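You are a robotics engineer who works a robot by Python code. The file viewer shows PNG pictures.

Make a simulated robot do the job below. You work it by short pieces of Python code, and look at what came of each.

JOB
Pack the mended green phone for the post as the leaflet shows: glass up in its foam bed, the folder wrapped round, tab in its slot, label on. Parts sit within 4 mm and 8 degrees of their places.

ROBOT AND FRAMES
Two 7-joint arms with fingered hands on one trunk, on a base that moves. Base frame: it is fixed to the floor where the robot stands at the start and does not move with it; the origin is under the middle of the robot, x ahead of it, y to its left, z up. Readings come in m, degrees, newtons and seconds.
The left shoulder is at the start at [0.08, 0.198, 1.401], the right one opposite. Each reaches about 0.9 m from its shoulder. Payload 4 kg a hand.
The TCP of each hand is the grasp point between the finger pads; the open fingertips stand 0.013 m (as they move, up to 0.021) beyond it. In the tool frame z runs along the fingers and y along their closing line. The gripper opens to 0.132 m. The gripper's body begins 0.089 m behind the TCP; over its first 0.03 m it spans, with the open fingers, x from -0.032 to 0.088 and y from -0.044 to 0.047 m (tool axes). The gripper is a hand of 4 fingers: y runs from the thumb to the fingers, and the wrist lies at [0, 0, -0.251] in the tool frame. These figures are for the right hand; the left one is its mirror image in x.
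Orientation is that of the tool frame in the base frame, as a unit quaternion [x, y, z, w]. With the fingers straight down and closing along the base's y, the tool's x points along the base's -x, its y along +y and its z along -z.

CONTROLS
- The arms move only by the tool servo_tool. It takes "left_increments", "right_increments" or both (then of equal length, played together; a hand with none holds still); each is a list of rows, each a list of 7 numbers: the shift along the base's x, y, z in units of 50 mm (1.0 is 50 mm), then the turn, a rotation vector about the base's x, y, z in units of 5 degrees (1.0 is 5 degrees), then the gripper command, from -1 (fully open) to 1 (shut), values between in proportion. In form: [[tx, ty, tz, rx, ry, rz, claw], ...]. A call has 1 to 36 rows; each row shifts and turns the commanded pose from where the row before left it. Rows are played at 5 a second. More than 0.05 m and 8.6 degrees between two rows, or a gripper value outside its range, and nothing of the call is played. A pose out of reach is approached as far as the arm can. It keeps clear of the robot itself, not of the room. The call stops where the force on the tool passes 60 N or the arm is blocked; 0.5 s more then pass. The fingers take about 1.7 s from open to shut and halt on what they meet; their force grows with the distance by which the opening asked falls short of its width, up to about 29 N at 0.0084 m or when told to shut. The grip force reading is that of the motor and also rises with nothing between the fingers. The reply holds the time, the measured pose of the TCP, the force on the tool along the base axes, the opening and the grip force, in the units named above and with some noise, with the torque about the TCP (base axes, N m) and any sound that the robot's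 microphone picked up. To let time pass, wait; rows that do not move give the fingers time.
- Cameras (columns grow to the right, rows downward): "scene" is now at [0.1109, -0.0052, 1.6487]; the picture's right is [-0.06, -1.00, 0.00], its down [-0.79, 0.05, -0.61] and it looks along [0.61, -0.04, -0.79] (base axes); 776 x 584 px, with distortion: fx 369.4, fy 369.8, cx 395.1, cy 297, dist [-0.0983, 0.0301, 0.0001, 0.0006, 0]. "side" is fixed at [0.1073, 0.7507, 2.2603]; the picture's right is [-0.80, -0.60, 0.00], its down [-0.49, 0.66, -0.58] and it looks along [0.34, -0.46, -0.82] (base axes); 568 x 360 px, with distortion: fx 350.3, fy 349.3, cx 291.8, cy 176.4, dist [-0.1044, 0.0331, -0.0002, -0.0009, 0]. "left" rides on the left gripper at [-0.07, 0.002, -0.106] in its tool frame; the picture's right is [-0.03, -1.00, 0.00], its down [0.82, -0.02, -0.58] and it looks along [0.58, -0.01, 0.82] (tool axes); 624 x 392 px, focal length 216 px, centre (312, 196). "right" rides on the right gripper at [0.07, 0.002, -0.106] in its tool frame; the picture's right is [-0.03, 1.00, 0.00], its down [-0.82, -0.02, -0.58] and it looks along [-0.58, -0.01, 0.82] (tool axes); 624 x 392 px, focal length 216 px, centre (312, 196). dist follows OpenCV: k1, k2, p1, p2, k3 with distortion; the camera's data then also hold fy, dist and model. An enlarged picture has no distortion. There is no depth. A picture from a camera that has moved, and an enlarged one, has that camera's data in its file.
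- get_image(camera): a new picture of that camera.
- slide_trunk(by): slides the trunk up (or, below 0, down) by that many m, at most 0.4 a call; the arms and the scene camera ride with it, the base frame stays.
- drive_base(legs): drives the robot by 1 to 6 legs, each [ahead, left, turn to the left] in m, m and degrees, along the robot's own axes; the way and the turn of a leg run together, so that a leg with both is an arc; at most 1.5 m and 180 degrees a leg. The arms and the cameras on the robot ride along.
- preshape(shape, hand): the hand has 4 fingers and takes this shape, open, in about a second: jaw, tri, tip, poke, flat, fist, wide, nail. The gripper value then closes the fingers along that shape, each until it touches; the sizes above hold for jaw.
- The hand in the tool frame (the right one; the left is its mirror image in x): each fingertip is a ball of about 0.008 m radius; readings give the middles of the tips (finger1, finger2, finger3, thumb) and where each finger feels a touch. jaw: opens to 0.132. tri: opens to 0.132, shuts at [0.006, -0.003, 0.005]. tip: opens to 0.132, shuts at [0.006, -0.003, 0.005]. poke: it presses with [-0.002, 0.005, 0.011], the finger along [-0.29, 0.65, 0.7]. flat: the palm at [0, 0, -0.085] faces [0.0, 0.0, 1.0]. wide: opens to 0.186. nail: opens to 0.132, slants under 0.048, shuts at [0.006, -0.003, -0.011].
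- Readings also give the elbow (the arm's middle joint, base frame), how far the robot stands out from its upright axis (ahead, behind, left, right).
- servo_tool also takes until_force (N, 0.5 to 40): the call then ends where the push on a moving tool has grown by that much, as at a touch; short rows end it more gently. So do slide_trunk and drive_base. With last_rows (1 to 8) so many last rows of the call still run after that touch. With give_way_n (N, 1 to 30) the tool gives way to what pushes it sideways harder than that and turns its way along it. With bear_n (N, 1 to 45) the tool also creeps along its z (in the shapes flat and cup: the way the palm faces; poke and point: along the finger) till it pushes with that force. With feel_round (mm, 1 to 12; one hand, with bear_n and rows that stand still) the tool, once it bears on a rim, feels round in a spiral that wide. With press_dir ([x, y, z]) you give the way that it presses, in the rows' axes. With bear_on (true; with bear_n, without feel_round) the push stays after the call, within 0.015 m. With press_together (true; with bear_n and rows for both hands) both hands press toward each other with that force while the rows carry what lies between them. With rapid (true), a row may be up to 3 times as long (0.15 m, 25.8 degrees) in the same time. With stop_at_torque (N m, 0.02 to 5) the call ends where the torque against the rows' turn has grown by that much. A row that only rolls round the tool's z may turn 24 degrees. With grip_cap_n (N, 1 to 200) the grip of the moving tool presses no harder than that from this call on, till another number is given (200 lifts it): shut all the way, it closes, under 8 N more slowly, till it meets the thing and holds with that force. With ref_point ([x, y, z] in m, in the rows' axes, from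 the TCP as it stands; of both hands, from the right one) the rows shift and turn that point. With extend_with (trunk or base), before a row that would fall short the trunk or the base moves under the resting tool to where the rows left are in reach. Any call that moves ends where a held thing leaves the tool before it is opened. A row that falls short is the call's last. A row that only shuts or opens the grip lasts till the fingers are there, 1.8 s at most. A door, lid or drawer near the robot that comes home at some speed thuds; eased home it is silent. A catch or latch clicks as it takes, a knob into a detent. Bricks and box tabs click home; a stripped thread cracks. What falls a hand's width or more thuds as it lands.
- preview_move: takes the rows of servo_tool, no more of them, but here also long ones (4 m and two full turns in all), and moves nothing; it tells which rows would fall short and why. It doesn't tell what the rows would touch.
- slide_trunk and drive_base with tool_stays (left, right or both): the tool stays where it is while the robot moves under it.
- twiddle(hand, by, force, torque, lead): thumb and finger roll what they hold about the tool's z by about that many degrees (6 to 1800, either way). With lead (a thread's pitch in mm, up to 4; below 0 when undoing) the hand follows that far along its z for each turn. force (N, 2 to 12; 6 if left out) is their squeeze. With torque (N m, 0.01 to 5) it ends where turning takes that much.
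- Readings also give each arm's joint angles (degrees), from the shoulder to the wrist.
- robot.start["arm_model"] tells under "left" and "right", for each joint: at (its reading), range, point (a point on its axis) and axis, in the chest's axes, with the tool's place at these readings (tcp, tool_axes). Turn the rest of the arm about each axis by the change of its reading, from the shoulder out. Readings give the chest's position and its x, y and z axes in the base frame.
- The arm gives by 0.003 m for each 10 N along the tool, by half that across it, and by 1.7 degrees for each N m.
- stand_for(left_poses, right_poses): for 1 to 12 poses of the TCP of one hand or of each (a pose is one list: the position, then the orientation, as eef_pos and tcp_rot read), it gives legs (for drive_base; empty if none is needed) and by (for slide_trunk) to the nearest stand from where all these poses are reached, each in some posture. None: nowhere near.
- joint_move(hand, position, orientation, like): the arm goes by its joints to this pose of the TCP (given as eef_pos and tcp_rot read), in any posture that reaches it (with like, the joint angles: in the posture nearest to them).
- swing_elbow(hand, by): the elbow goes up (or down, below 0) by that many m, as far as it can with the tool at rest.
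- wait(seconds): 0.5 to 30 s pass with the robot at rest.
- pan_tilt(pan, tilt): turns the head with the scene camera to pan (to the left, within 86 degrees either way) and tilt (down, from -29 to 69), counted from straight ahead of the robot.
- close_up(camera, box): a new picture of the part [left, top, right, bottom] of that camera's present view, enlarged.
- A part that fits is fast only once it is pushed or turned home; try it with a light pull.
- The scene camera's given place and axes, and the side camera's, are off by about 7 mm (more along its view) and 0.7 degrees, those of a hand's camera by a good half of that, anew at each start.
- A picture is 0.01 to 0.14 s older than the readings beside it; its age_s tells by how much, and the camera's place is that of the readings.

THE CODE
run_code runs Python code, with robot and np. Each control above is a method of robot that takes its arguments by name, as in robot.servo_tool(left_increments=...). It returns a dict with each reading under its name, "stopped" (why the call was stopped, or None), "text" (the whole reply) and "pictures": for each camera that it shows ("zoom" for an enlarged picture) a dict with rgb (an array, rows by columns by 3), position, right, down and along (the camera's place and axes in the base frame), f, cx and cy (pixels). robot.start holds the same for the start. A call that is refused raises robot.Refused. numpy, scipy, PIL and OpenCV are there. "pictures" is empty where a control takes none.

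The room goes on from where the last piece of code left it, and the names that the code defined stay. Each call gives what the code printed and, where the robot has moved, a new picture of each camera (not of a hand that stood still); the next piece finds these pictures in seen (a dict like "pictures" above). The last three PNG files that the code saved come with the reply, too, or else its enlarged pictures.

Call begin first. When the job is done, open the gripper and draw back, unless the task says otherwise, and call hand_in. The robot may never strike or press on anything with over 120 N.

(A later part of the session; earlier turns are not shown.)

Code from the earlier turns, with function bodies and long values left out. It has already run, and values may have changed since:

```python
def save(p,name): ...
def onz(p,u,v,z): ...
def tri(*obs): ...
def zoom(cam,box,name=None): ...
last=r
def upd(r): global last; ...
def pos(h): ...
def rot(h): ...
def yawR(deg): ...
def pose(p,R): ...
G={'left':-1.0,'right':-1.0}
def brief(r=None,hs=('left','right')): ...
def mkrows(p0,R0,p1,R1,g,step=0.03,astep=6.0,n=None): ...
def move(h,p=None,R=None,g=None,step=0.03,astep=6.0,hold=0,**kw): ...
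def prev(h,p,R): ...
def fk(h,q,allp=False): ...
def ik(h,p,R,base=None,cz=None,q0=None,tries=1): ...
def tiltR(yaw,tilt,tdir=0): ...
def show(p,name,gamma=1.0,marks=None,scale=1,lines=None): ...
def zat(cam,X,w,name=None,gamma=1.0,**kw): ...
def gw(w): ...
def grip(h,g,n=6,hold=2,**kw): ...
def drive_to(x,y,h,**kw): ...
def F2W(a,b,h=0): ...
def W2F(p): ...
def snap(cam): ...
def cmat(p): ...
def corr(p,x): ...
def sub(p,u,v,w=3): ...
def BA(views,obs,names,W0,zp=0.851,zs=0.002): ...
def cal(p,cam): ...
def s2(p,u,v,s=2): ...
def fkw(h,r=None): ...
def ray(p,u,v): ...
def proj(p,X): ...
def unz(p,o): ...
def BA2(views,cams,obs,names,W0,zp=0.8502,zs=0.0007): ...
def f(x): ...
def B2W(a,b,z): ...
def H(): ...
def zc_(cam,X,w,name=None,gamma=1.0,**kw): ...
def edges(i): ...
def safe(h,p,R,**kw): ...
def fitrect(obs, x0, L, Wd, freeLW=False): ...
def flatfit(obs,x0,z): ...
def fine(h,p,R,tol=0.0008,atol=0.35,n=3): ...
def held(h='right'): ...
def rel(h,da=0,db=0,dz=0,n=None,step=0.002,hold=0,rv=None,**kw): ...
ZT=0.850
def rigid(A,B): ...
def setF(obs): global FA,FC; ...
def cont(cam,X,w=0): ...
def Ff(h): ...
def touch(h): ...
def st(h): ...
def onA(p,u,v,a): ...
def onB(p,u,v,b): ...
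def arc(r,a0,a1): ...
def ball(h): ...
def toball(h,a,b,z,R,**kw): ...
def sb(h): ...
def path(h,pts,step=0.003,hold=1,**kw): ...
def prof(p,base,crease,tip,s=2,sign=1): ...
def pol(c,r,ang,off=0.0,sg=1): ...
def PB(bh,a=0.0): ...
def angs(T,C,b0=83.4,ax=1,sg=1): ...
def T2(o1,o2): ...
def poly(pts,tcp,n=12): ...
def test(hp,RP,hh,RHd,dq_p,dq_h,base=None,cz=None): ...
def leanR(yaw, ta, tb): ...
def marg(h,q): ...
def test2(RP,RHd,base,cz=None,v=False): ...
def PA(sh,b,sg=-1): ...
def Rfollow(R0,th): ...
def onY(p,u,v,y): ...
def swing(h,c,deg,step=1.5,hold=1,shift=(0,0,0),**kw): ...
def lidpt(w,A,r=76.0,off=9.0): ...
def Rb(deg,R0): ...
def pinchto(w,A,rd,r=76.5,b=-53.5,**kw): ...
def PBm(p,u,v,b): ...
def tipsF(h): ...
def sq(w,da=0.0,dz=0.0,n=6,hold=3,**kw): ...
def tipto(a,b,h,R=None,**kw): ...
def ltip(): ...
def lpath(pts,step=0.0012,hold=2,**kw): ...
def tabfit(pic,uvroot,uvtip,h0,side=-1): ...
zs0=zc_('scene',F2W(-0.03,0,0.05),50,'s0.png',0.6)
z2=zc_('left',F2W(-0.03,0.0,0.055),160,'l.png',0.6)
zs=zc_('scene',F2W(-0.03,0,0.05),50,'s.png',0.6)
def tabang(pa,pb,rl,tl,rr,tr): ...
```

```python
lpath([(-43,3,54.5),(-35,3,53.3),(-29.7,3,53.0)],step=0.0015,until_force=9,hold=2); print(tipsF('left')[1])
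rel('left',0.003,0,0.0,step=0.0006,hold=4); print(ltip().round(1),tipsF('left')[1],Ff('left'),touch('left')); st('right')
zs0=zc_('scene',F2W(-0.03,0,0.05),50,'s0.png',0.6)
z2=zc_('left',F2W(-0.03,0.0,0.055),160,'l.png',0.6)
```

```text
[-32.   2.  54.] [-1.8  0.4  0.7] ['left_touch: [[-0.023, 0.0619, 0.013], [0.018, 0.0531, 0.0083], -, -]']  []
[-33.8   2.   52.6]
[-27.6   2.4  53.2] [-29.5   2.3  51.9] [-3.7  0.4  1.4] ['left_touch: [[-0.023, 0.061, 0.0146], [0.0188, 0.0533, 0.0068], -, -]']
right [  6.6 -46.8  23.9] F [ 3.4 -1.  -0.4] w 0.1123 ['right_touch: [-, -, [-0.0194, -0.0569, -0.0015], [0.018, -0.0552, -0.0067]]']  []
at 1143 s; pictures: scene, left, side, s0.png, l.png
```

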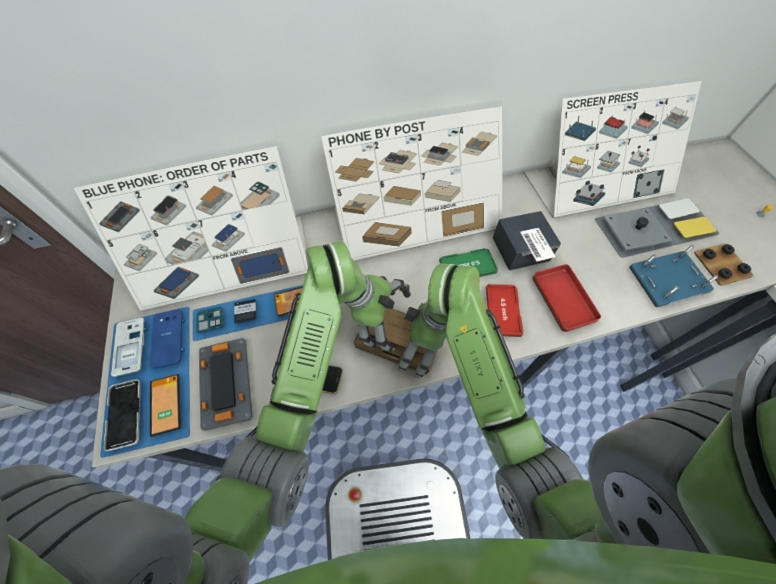

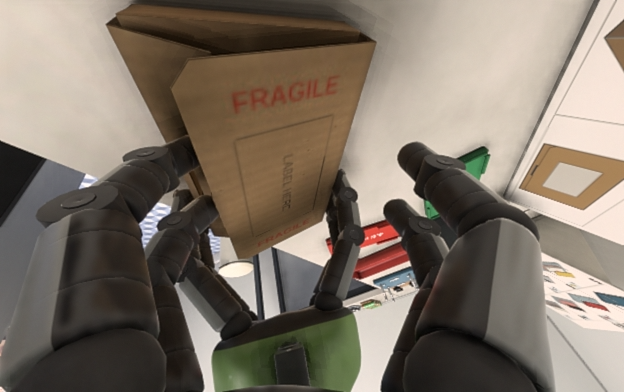

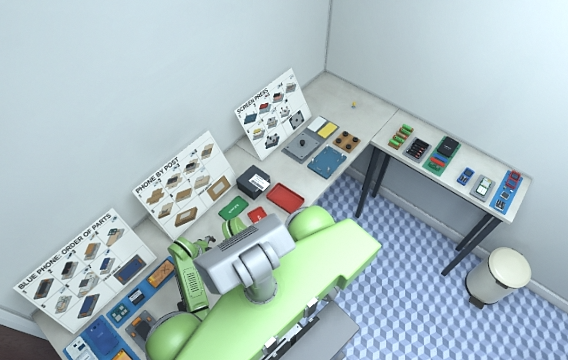

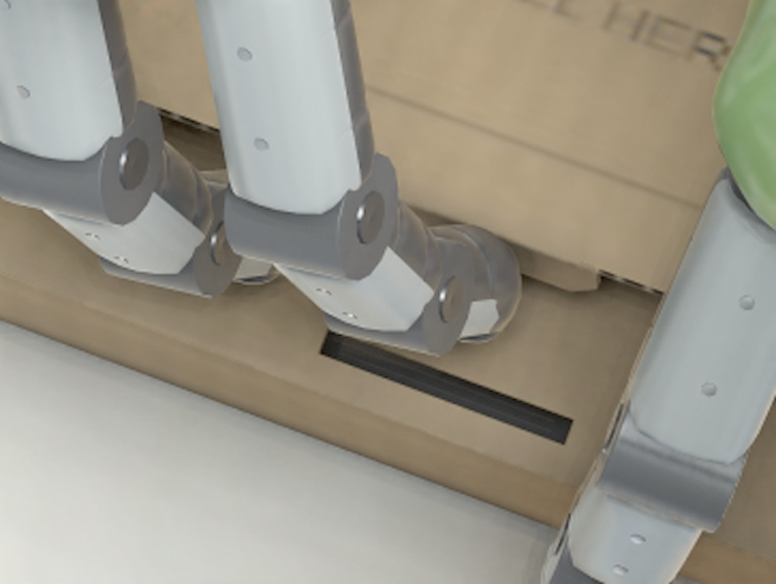

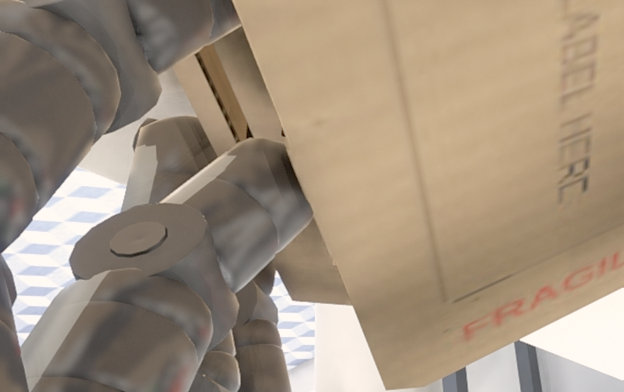

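```python
lpath([(-38,3,54.5),(-52,5,60),(-58,30,95)],step=0.003,hold=1)
safe('left',F2W(-0.03,0.06,0.12),leanR(90,22,-15),step=0.01,hold=1)
upd(robot.preshape(shape='poke',hand='left')); G['left']=-1
grip('left',1,n=3,hold=4); print(last['left_fingertips'])
RP=leanR(90,22,-15)
toball('left',-0.035,0.05,0.085,RP,step=0.008,hold=2); sb('left'); st('right'); print(tipsF('right'))
z2=zc_('left',F2W(-0.035,0.0,0.045),130,'l.png',0.6)
zs=zc_('scene',F2W(-0.035,0,0.045),50,'s.png',0.6)
```

```text
[-57.   30.   95.3] [-0.7 -0.2 -1.1] []  []
[[-0.0181, 0.0106, -0.0324], [0.0177, 0.0112, -0.0329], [0.0182, -0.0105, -0.033], [0.0004, -0.0003, 0.0061]]
left ball [-34.9  49.8  85.4] F [-0.4 -0.5 -0.2] []  []
right [  7.7 -44.6  23.3] F [-0.3  0.3  0.6] w 0.1122 ['right_touch: [[0.0189, 0.0555, -0.0026], -, [-0.0197, -0.0552, 0.0023], -]']  []
[[-53.7 -60.7  13.8]
 [-53.6 -25.8  19.6]
 [ 70.1 -26.   21.2]
 [ 68.5 -62.1  12.9]]
at 1165 s; pictures: scene, left, side, l.png, s.png
```

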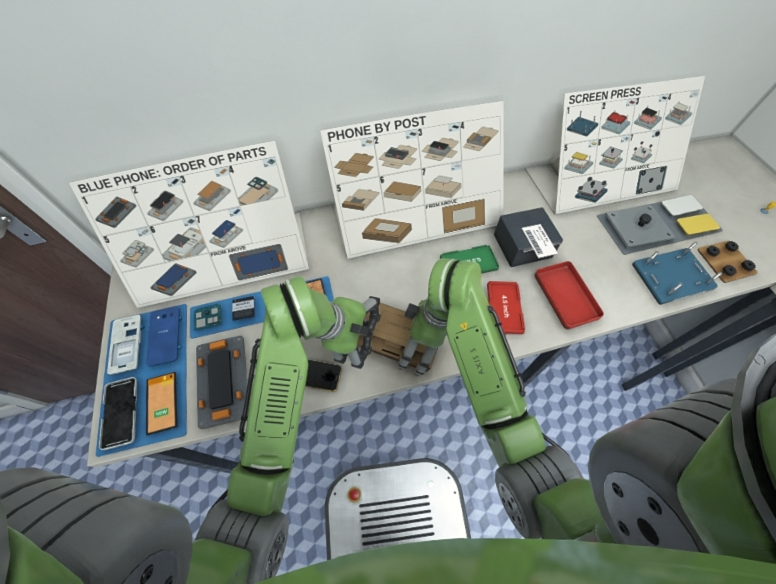

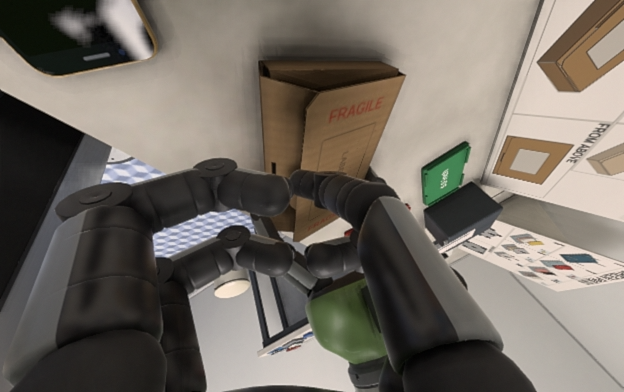

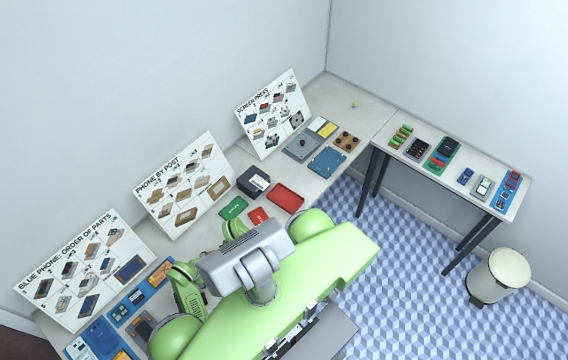

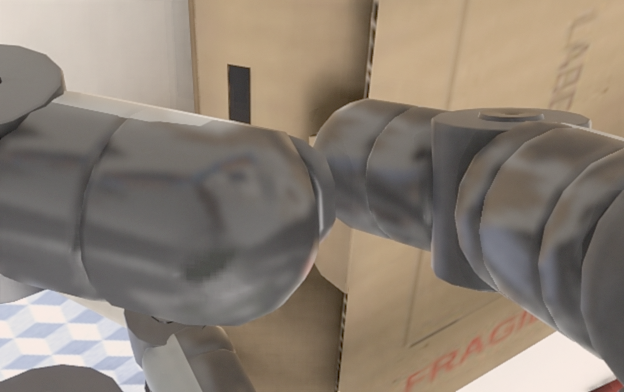

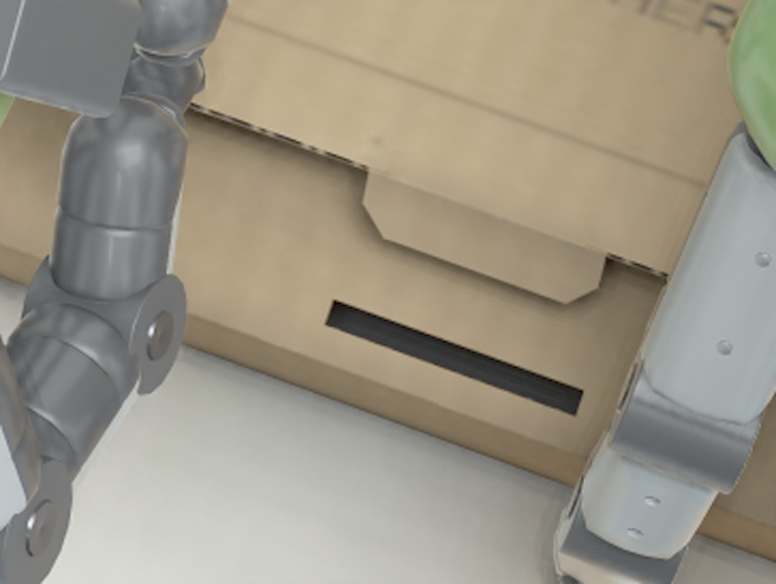

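```python
toball('left',-0.025,0.05,0.13,RP,step=0.01,hold=1)
sq(0.1125,-0.002,0.0,n=2,hold=5)
z2=zc_('left',F2W(-0.035,0.0,0.04),90,'l.png',0.6)
zs=zc_('scene',F2W(-0.035,0,0.04),50,'s.png',0.6)
```

```text
right [  5.2 -46.8  23.1] F [-0.6  0.1 -0.8] w 0.1075 ['right_touch: [[0.0187, 0.0517, 0.0055], [-0.0178, 0.0511, 0.0056], [-0.0183, -0.0532, 0.0061], -]']  []
[[-53.9 -63.4  13.3]
 [-53.9 -27.3  19.6]
 [ 65.8 -27.   19.2]
 [ 64.3 -64.3  14.1]] 0.0
at 1169 s; pictures: scene, right, left, side, l.png, s.png
```

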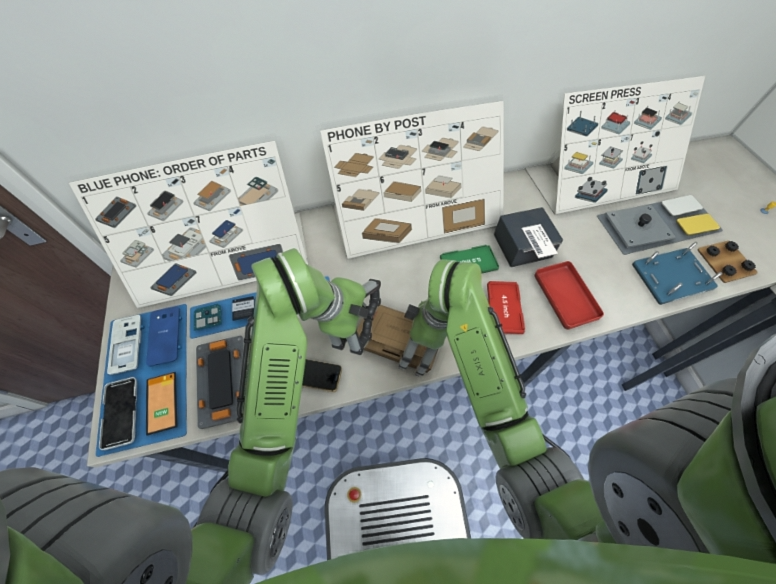

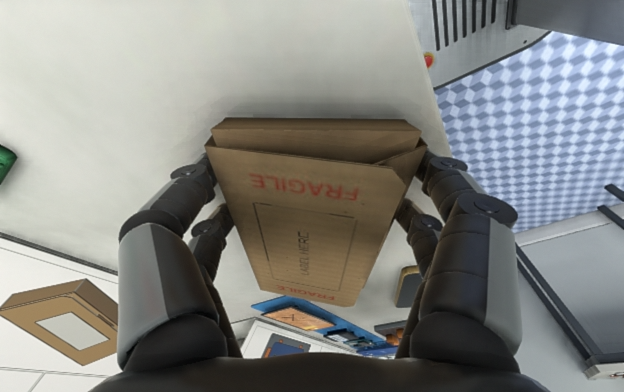

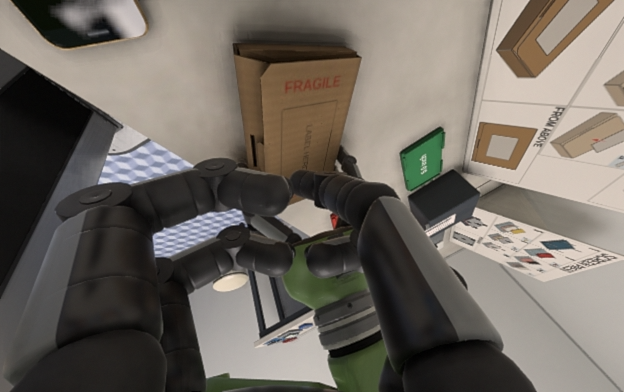

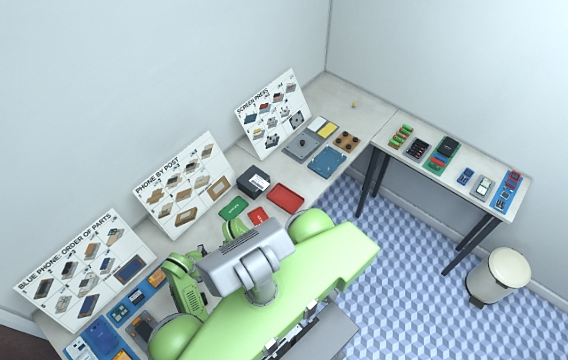

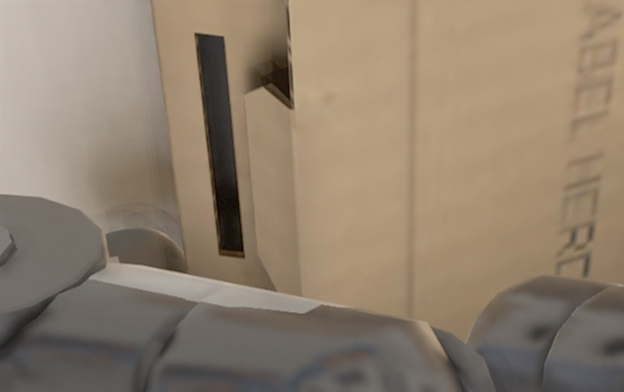

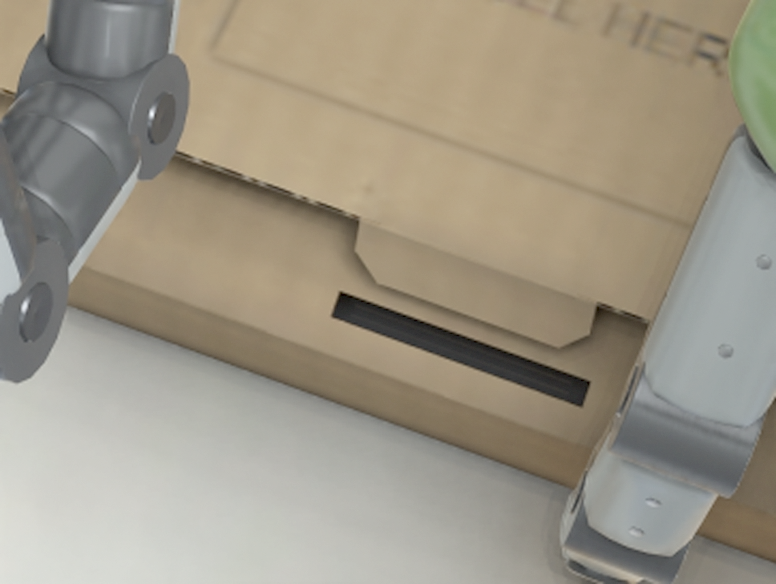

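```python
print('root L',T2((z2,293,109),(zs,359,218)))
print('tip L',T2((z2,244,95),(zs,379,284)),'tip R',T2((z2,258,254),(zs,559,348)))
print('slot front L',T2((z2,195,33),(zs,331,316)),'rear L',T2((z2,224,36),(zs,339,291)))
print('slot front R',T2((z2,219,255),(zs,583,407)),'rear R',T2((z2,245,258),(zs,591,381)))
```

```text
root L (array([-31.4,  18.4,  46.3]), [0.0004, 0.0004])
tip L (array([-36. ,  14. ,  35.6]), [0.0005, 0.0005]) tip R (array([-37.2, -13.6,  36. ]), [0.0005, 0.0005])
slot front L (array([-40.4,  20. ,  28.9]), [0.0004, 0.0004]) rear L (array([-36.9,  20. ,  30.4]), [0.0005, 0.0005])
slot front R (array([-42.1, -18.9,  28.7]), [0.0004, 0.0004]) rear R (array([-38.5, -18.9,  30.4]), [0.0004, 0.0004])
at 1169 s; pictures: none, as the robot has not moved
```

```python
sq(0.1103,-0.001,0.0,n=1,hold=7)
z2=zc_('left',F2W(-0.035,0.0,0.04),90,'l.png',0.6)
zs=zc_('scene',F2W(-0.035,0,0.04),50,'s.png',0.6)
```

```text
right [  3.  -44.   24.8] F [-0.5  0.6 -1.7] w 0.1054 ['right_touch: [[0.0185, 0.0506, 0.0062], [-0.0182, 0.0501, 0.0054], [-0.0193, -0.053, 0.0055], -]']  []
[[-54.9 -60.4  14.4]
 [-54.2 -24.6  20.6]
 [ 62.2 -25.4  22.1]
 [ 61.6 -59.9  16.1]] 0.0
at 1170 s; pictures: scene, side, l.png, s.png
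```

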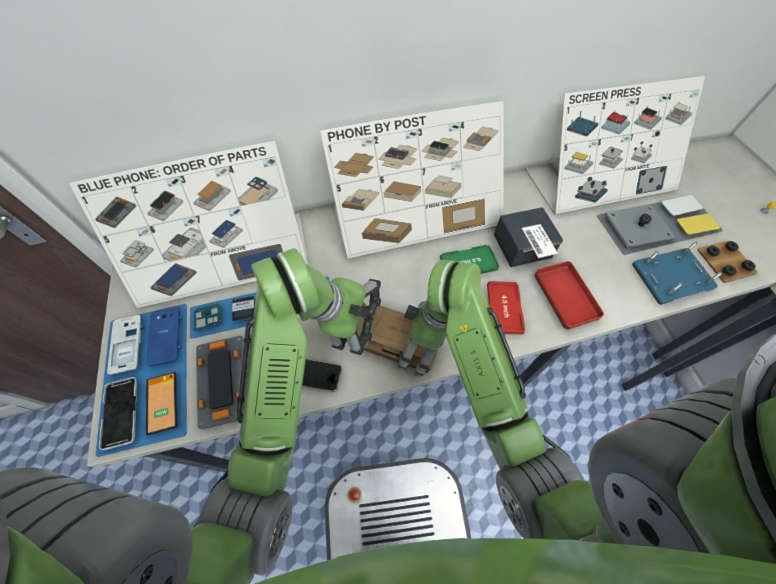

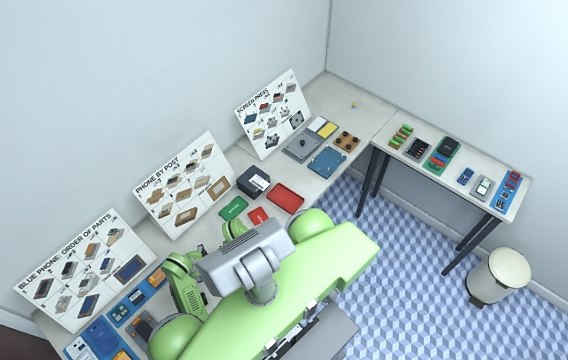

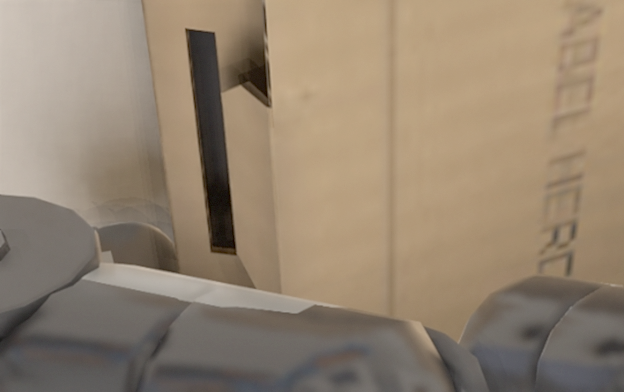

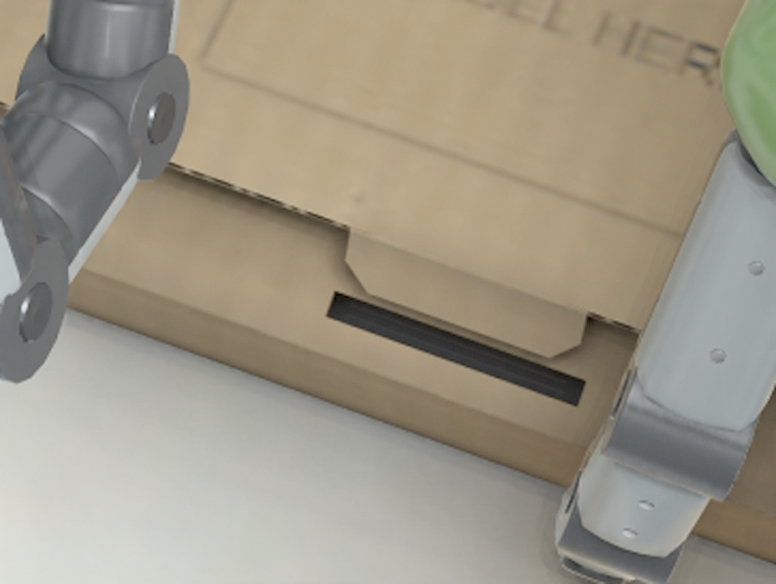

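```python
print('root L',T2((z2,270,107),(zs,350,227)))
print('tip L',T2((z2,221,93),(zs,369,294)),'tip R',T2((z2,236,252),(zs,550,358)))
print('slot front L',T2((z2,186,29),(zs,326,316)),'rear L',T2((z2,215,32),(zs,335,291)))
print('slot front R',T2((z2,211,252),(zs,578,407)),'rear R',T2((z2,237,255),(zs,586,381)))
```

```text
root L (array([-33.4,  19.2,  46.7]), [0.0003, 0.0003])
tip L (array([-38.1,  14.9,  36. ]), [0.0004, 0.0004]) tip R (array([-39.3, -12.8,  36.1]), [0.0003, 0.0003])
slot front L (array([-40.7,  20.7,  29.1]), [0.0004, 0.0004]) rear L (array([-37.1,  20.5,  30.5]), [0.0004, 0.0004])
slot front R (array([-42.3, -18.2,  28.9]), [0.0005, 0.0005]) rear R (array([-38.8, -18.2,  30.5]), [0.0005, 0.0005])
at 1170 s; pictures: none, as the robot has not moved
```

```python
toball('left',-0.027,0.05,0.064,RP,step=0.008,hold=2); sb('left')
path('left',[(-0.027,0.05,0.052)],step=0.0012,hold=3,until_force=3); sb('left')
zs=zc_('scene',F2W(-0.035,0,0.04),50,'s0.png',0.6)
path('left',[(-0.027,0.05,0.0485)],step=0.0008,hold=3,until_force=3); sb('left')
zs=zc_('scene',F2W(-0.035,0,0.04),50,'s.png',0.6)
z2=zc_('left',F2W(-0.038,-0.01,0.035),90,'l.png',0.6)
```

```text
left ball [-27.   51.3  63.8] F [0.1 0.1 0.3] []  []
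left ball [-26.5  48.3  51.9] F [0.3 0.2 0.6] ['left_touch: [-, -, -, [-0.0009, -0.0003, 0.0159]]']  []
left ball [-27.7  49.5  49. ] F [0.4 0.1 0.4] ['left_touch: [-, -, -, [-0.0006, 0.0003, 0.0163]]']  []
at 1177 s; pictures: scene, left, side, s0.png, s.png, l.png
```

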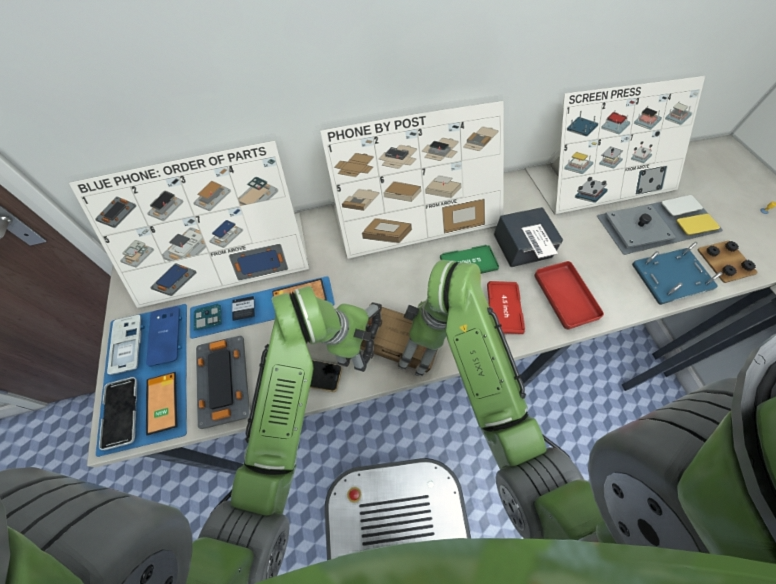

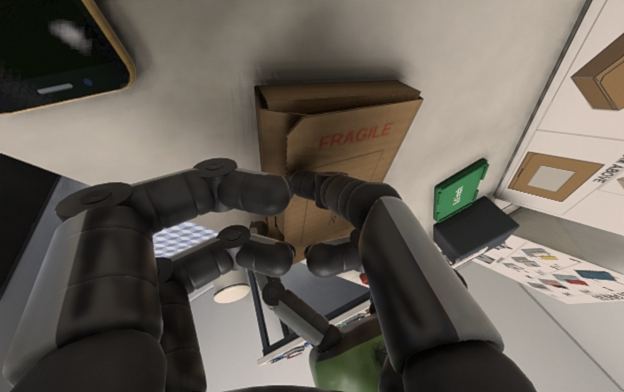

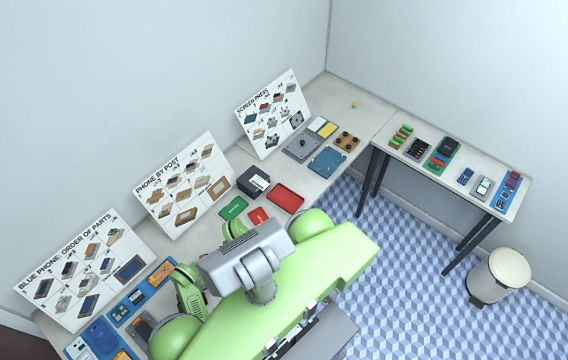

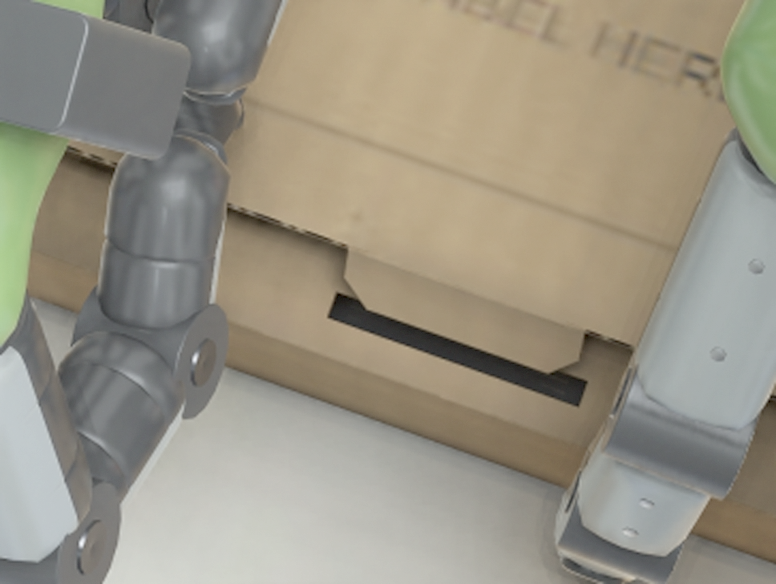

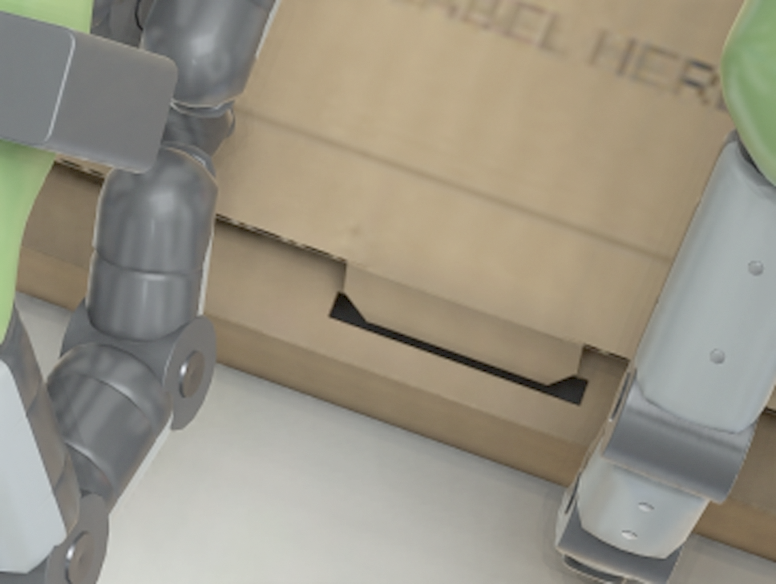

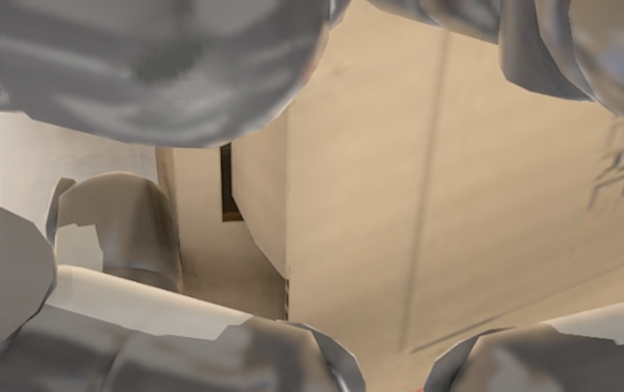

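```python
print('tip R',T2((z2,233,199),(zs,547,385)),'root R',T2((z2,288,277),(zs,582,344)),'slot front R',T2((z2,222,222),(zs,580,405)))
rel('left',0,0,-0.0025,step=0.0006,hold=3,until_force=3); sb('left')
zs=zc_('scene',F2W(-0.035,0,0.04),50,'s.png',0.6)
z2=zc_('left',F2W(-0.038,-0.01,0.035),90,'l.png',0.6)
```

```text
tip R (array([-40.2, -12.9,  29.2]), [0.0008, 0.0008]) root R (array([-36.5, -16.8,  39.2]), [0.0008, 0.0008]) slot front R (array([-41.5, -18.3,  28.6]), [0.0007, 0.0007])
left ball [-27.2  50.6  47. ] F [-1.  -0.6  0.8] []  []
at 1179 s; pictures: scene, side, s.png, l.png
```

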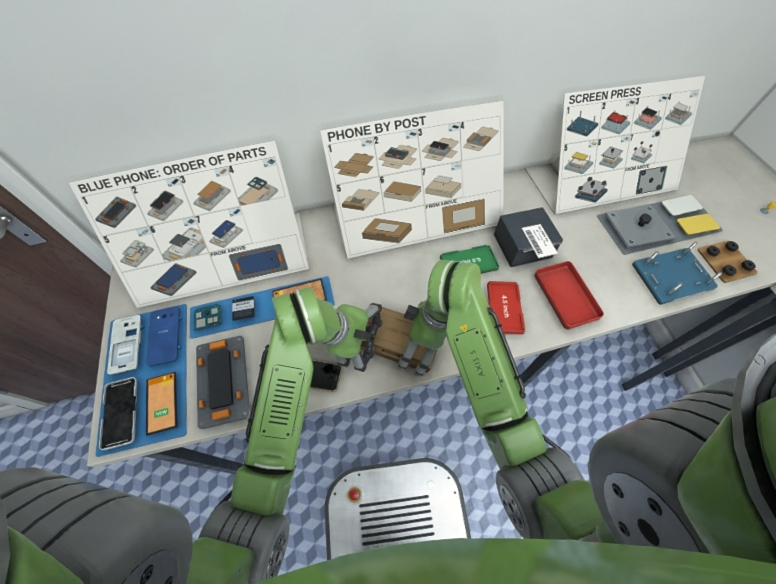

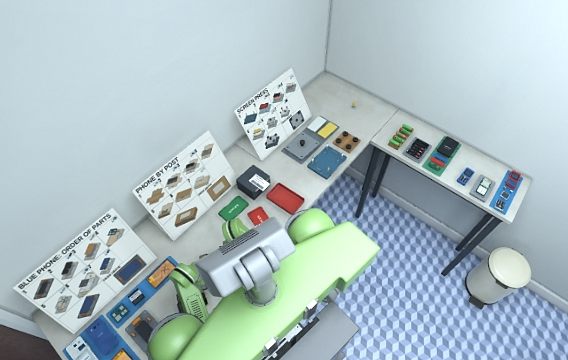

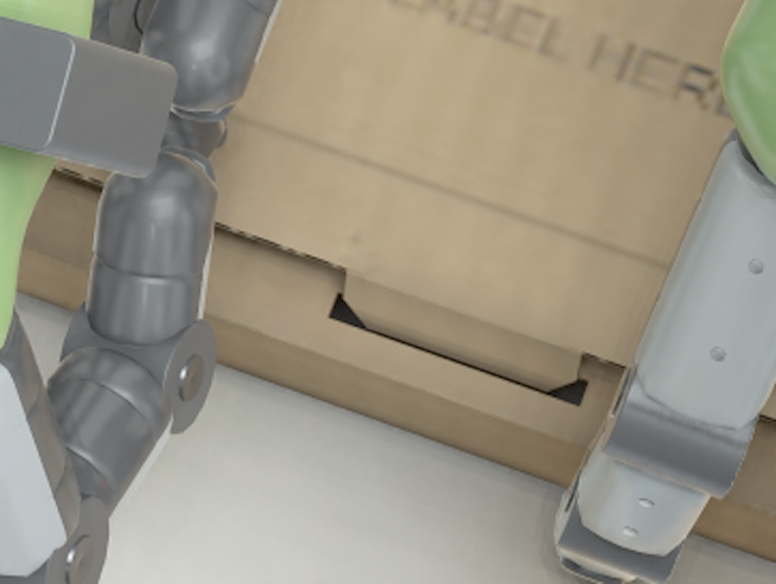

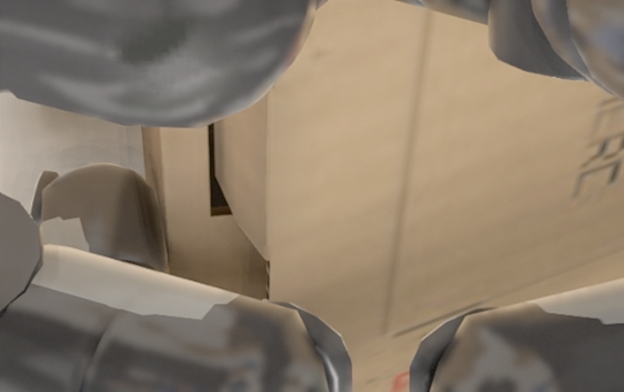

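```python
print('tip R',T2((z2,217,176),(zs,547,391)),'root R',T2((z2,268,259),(zs,581,352)),'slot front R',T2((z2,211,216),(zs,580,405)))
rel('left',0,0,-0.003,step=0.0006,hold=3,until_force=3); sb('left'); st('right')
zs=zc_('scene',F2W(-0.035,0,0.04),50,'s.png',0.6)
z2=zc_('left',F2W(-0.038,-0.01,0.035),90,'l.png',0.6)
```

```text
tip R (array([-40.7, -12.8,  25.7]), [0.0, 0.0]) root R (array([-37.5, -16.8,  36.3]), [0.0, 0.0]) slot front R (array([-42.1, -18.2,  27.6]), [0.0001, 0.0001])
left ball [-27.3  51.1  46.7] F [ 0.  -0.7  0.1] [] stopped in row 5 (left hand): the force on the tool changed  ['heard: click']
right [  3.1 -44.   24.7] F [-0.1 -0.1 -2.1] w 0.1049 ['right_touch: [[0.0185, 0.051, 0.0061], [-0.017, 0.0504, 0.0064], [-0.0187, -0.0523, 0.008], [0.018, -0.0509, 0.0067]]'] stopped in row 5 (left hand): the force on the tool changed by as much as was asked; the commanded pose now lies on the row's line, as far along as the tool got ['heard: click']
at 1181 s; pictures: scene, side, s.png, l.png
```

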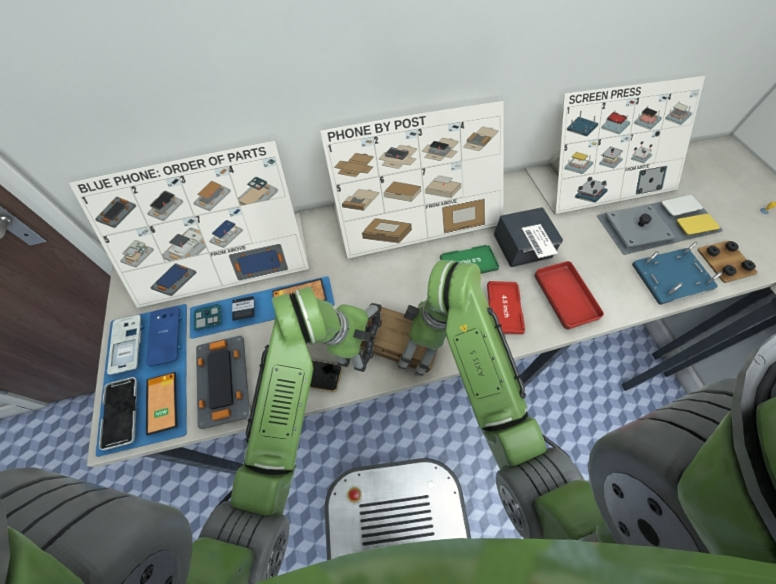

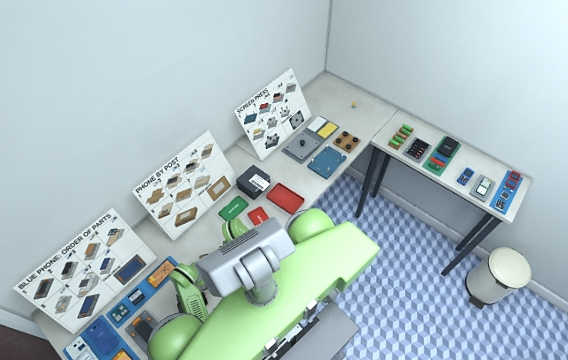

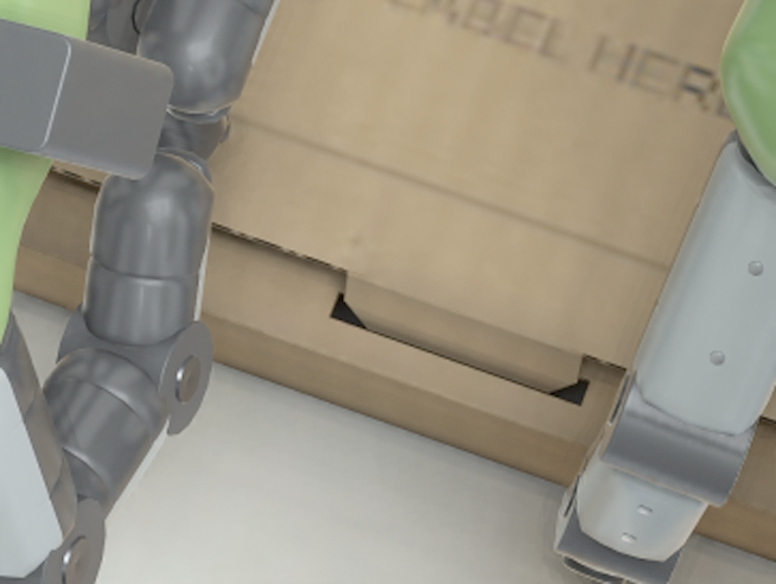

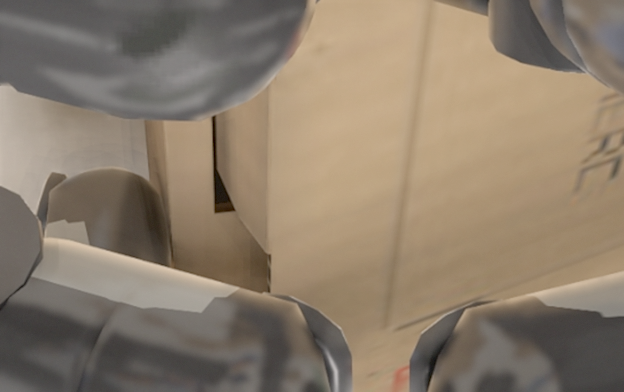

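```python
rel('left',0,0,-0.006,step=0.0006,hold=3,until_force=6); sb('left'); st('right')
zs=zc_('scene',F2W(-0.035,0,0.04),50,'s.png',0.6)
z2=zc_('left',F2W(-0.038,-0.01,0.035),90,'l.png',0.6)
show(snap('right'),'r.png',scale=2)
```

```text
left ball [-27.2  51.   42.5] F [-0.8 -0.7  0. ] [] stopped in row 11 (left hand): the force on the tool changed ['heard: click']
right [  3.1 -44.   24.8] F [ 0.4  0.2 -0.2] w 0.1044 ['right_touch: [[0.0192, 0.0523, 0.0064], [-0.0182, 0.051, 0.0048], [-0.0199, -0.0519, 0.0072], [0.0175, -0.0514, 0.0061]]'] stopped in row 11 (left hand): the force on the tool changed by as much as was asked; the commanded pose now lies on the row's line, as far along as the tool got ['heard: click']
at 1184 s; pictures: scene, side, s.png, l.png, r.png
```

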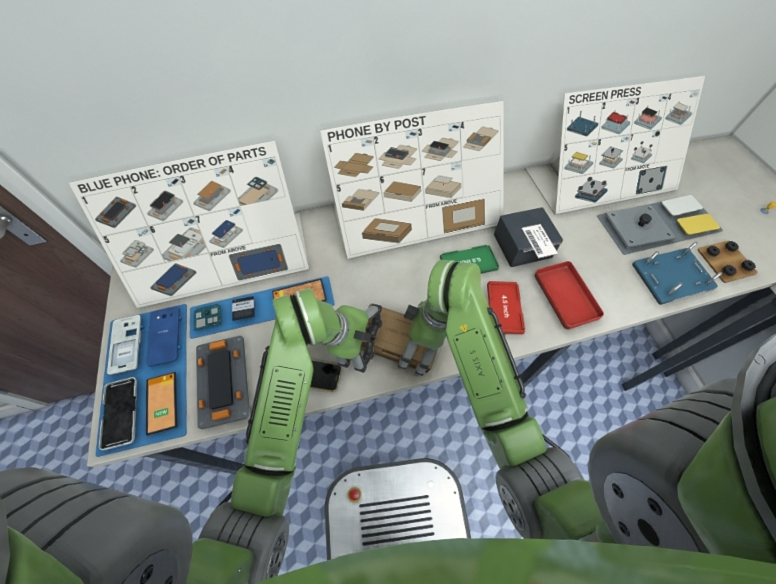

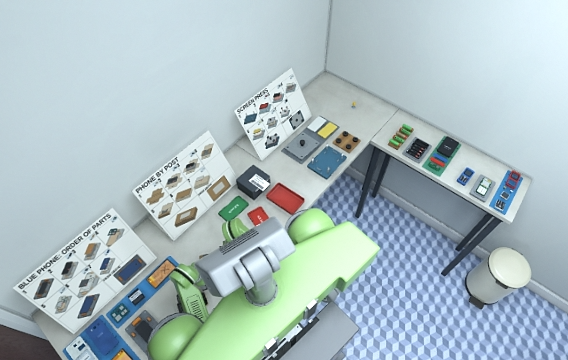

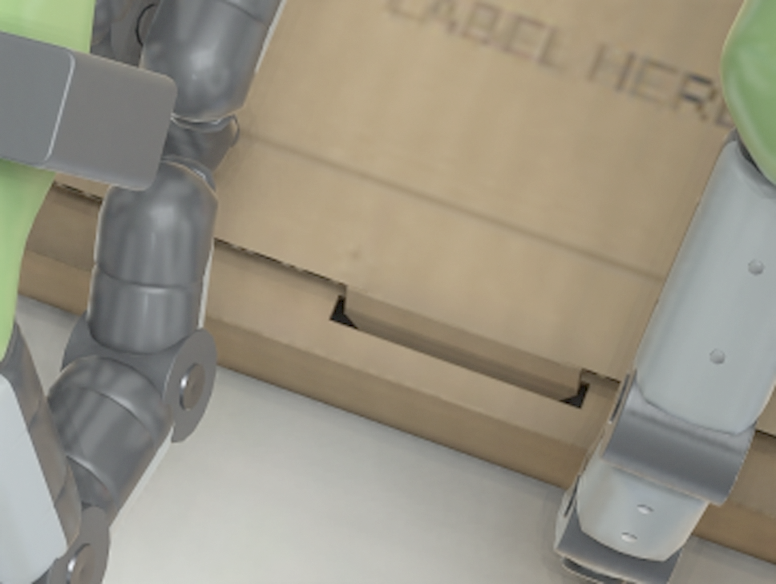

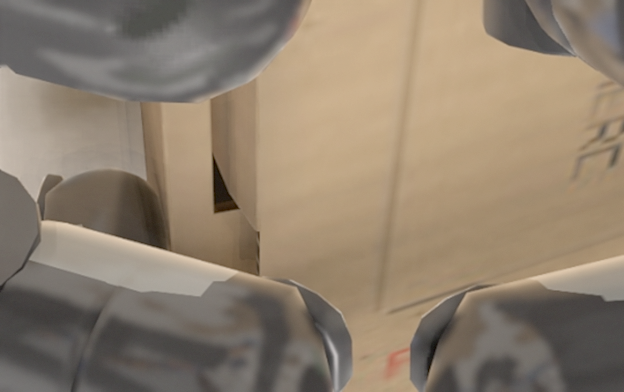

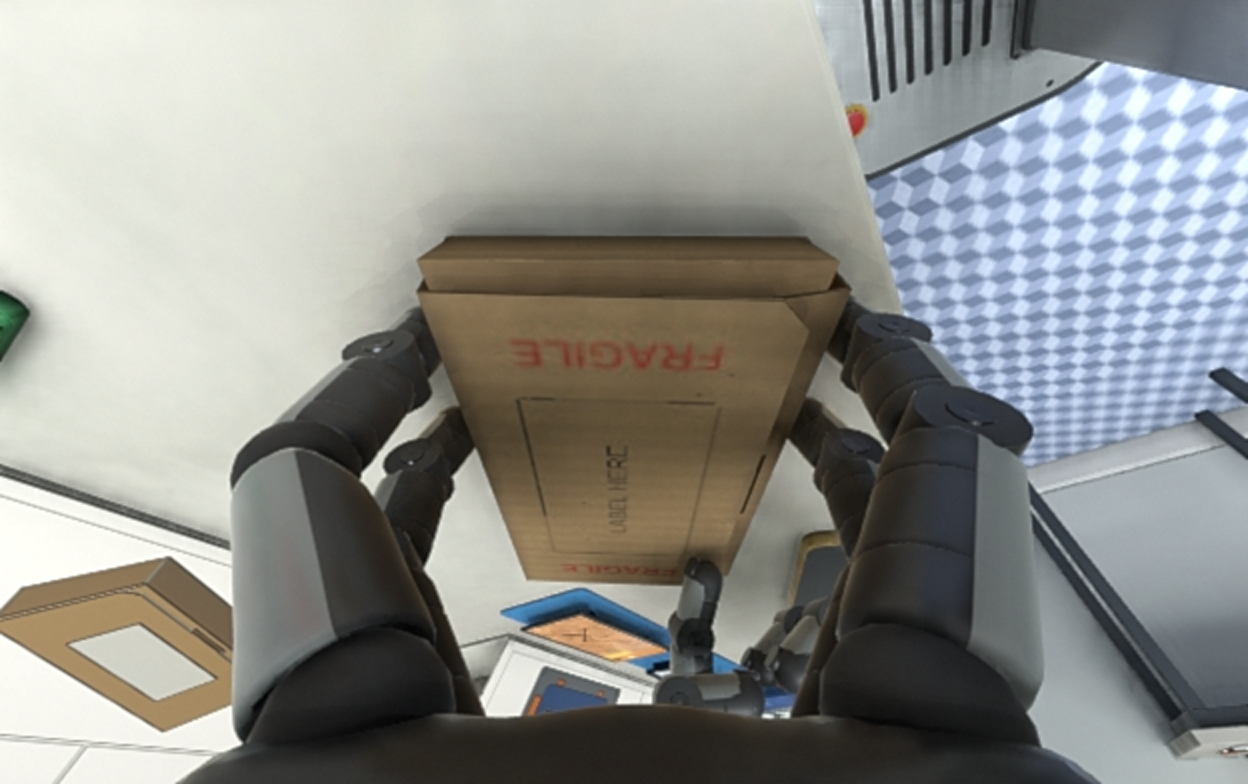

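```python
sq(0.1065,-0.001,-0.001,n=1,hold=6)
rel('left',0,0,-0.009,step=0.0006,hold=3,until_force=9); sb('left'); st('right')
zs=zc_('scene',F2W(-0.035,0,0.04),50,'s.png',0.6)
z2=zc_('left',F2W(-0.038,-0.01,0.035),90,'l.png',0.6)
show(snap('right'),'r.png',scale=2)
```

```text
right [  1.  -45.3  22.7] F [-0.1 -0.2  0.4] w 0.1031 ['right_touch: [[0.0193, 0.0498, 0.0057], [-0.0187, 0.0498, 0.0062], [-0.0184, -0.0522, 0.0056], [0.0177, -0.052, 0.0057]]']  []
[[-56.2 -61.8  12.6]
 [-55.9 -26.6  19. ]
 [ 58.6 -26.9  20.4]
 [ 59.5 -62.   13.3]] 0.0
left ball [-27.6  49.2  38.5] F [-0.9 -0.6  3.9] ['left_touch: [-, -, -, [-0.0023, -0.0002, 0.0161]]'] stopped in row 17 (left hand): the force on the tool changed ['heard: click']
right [  1.6 -45.4  22.8] F [1.1 0.5 1.3] w 0.1024 ['right_touch: [[0.0191, 0.0508, 0.0069], [-0.018, 0.0492, 0.0069], [-0.019, -0.0514, 0.006], -]'] stopped in row 17 (left hand): the force on the tool changed by as much as was asked; the commanded pose now lies on the row's line, as far along as the tool got ['heard: click']
at 1189 s; pictures: scene, left, side, s.png, l.png, r.png
```

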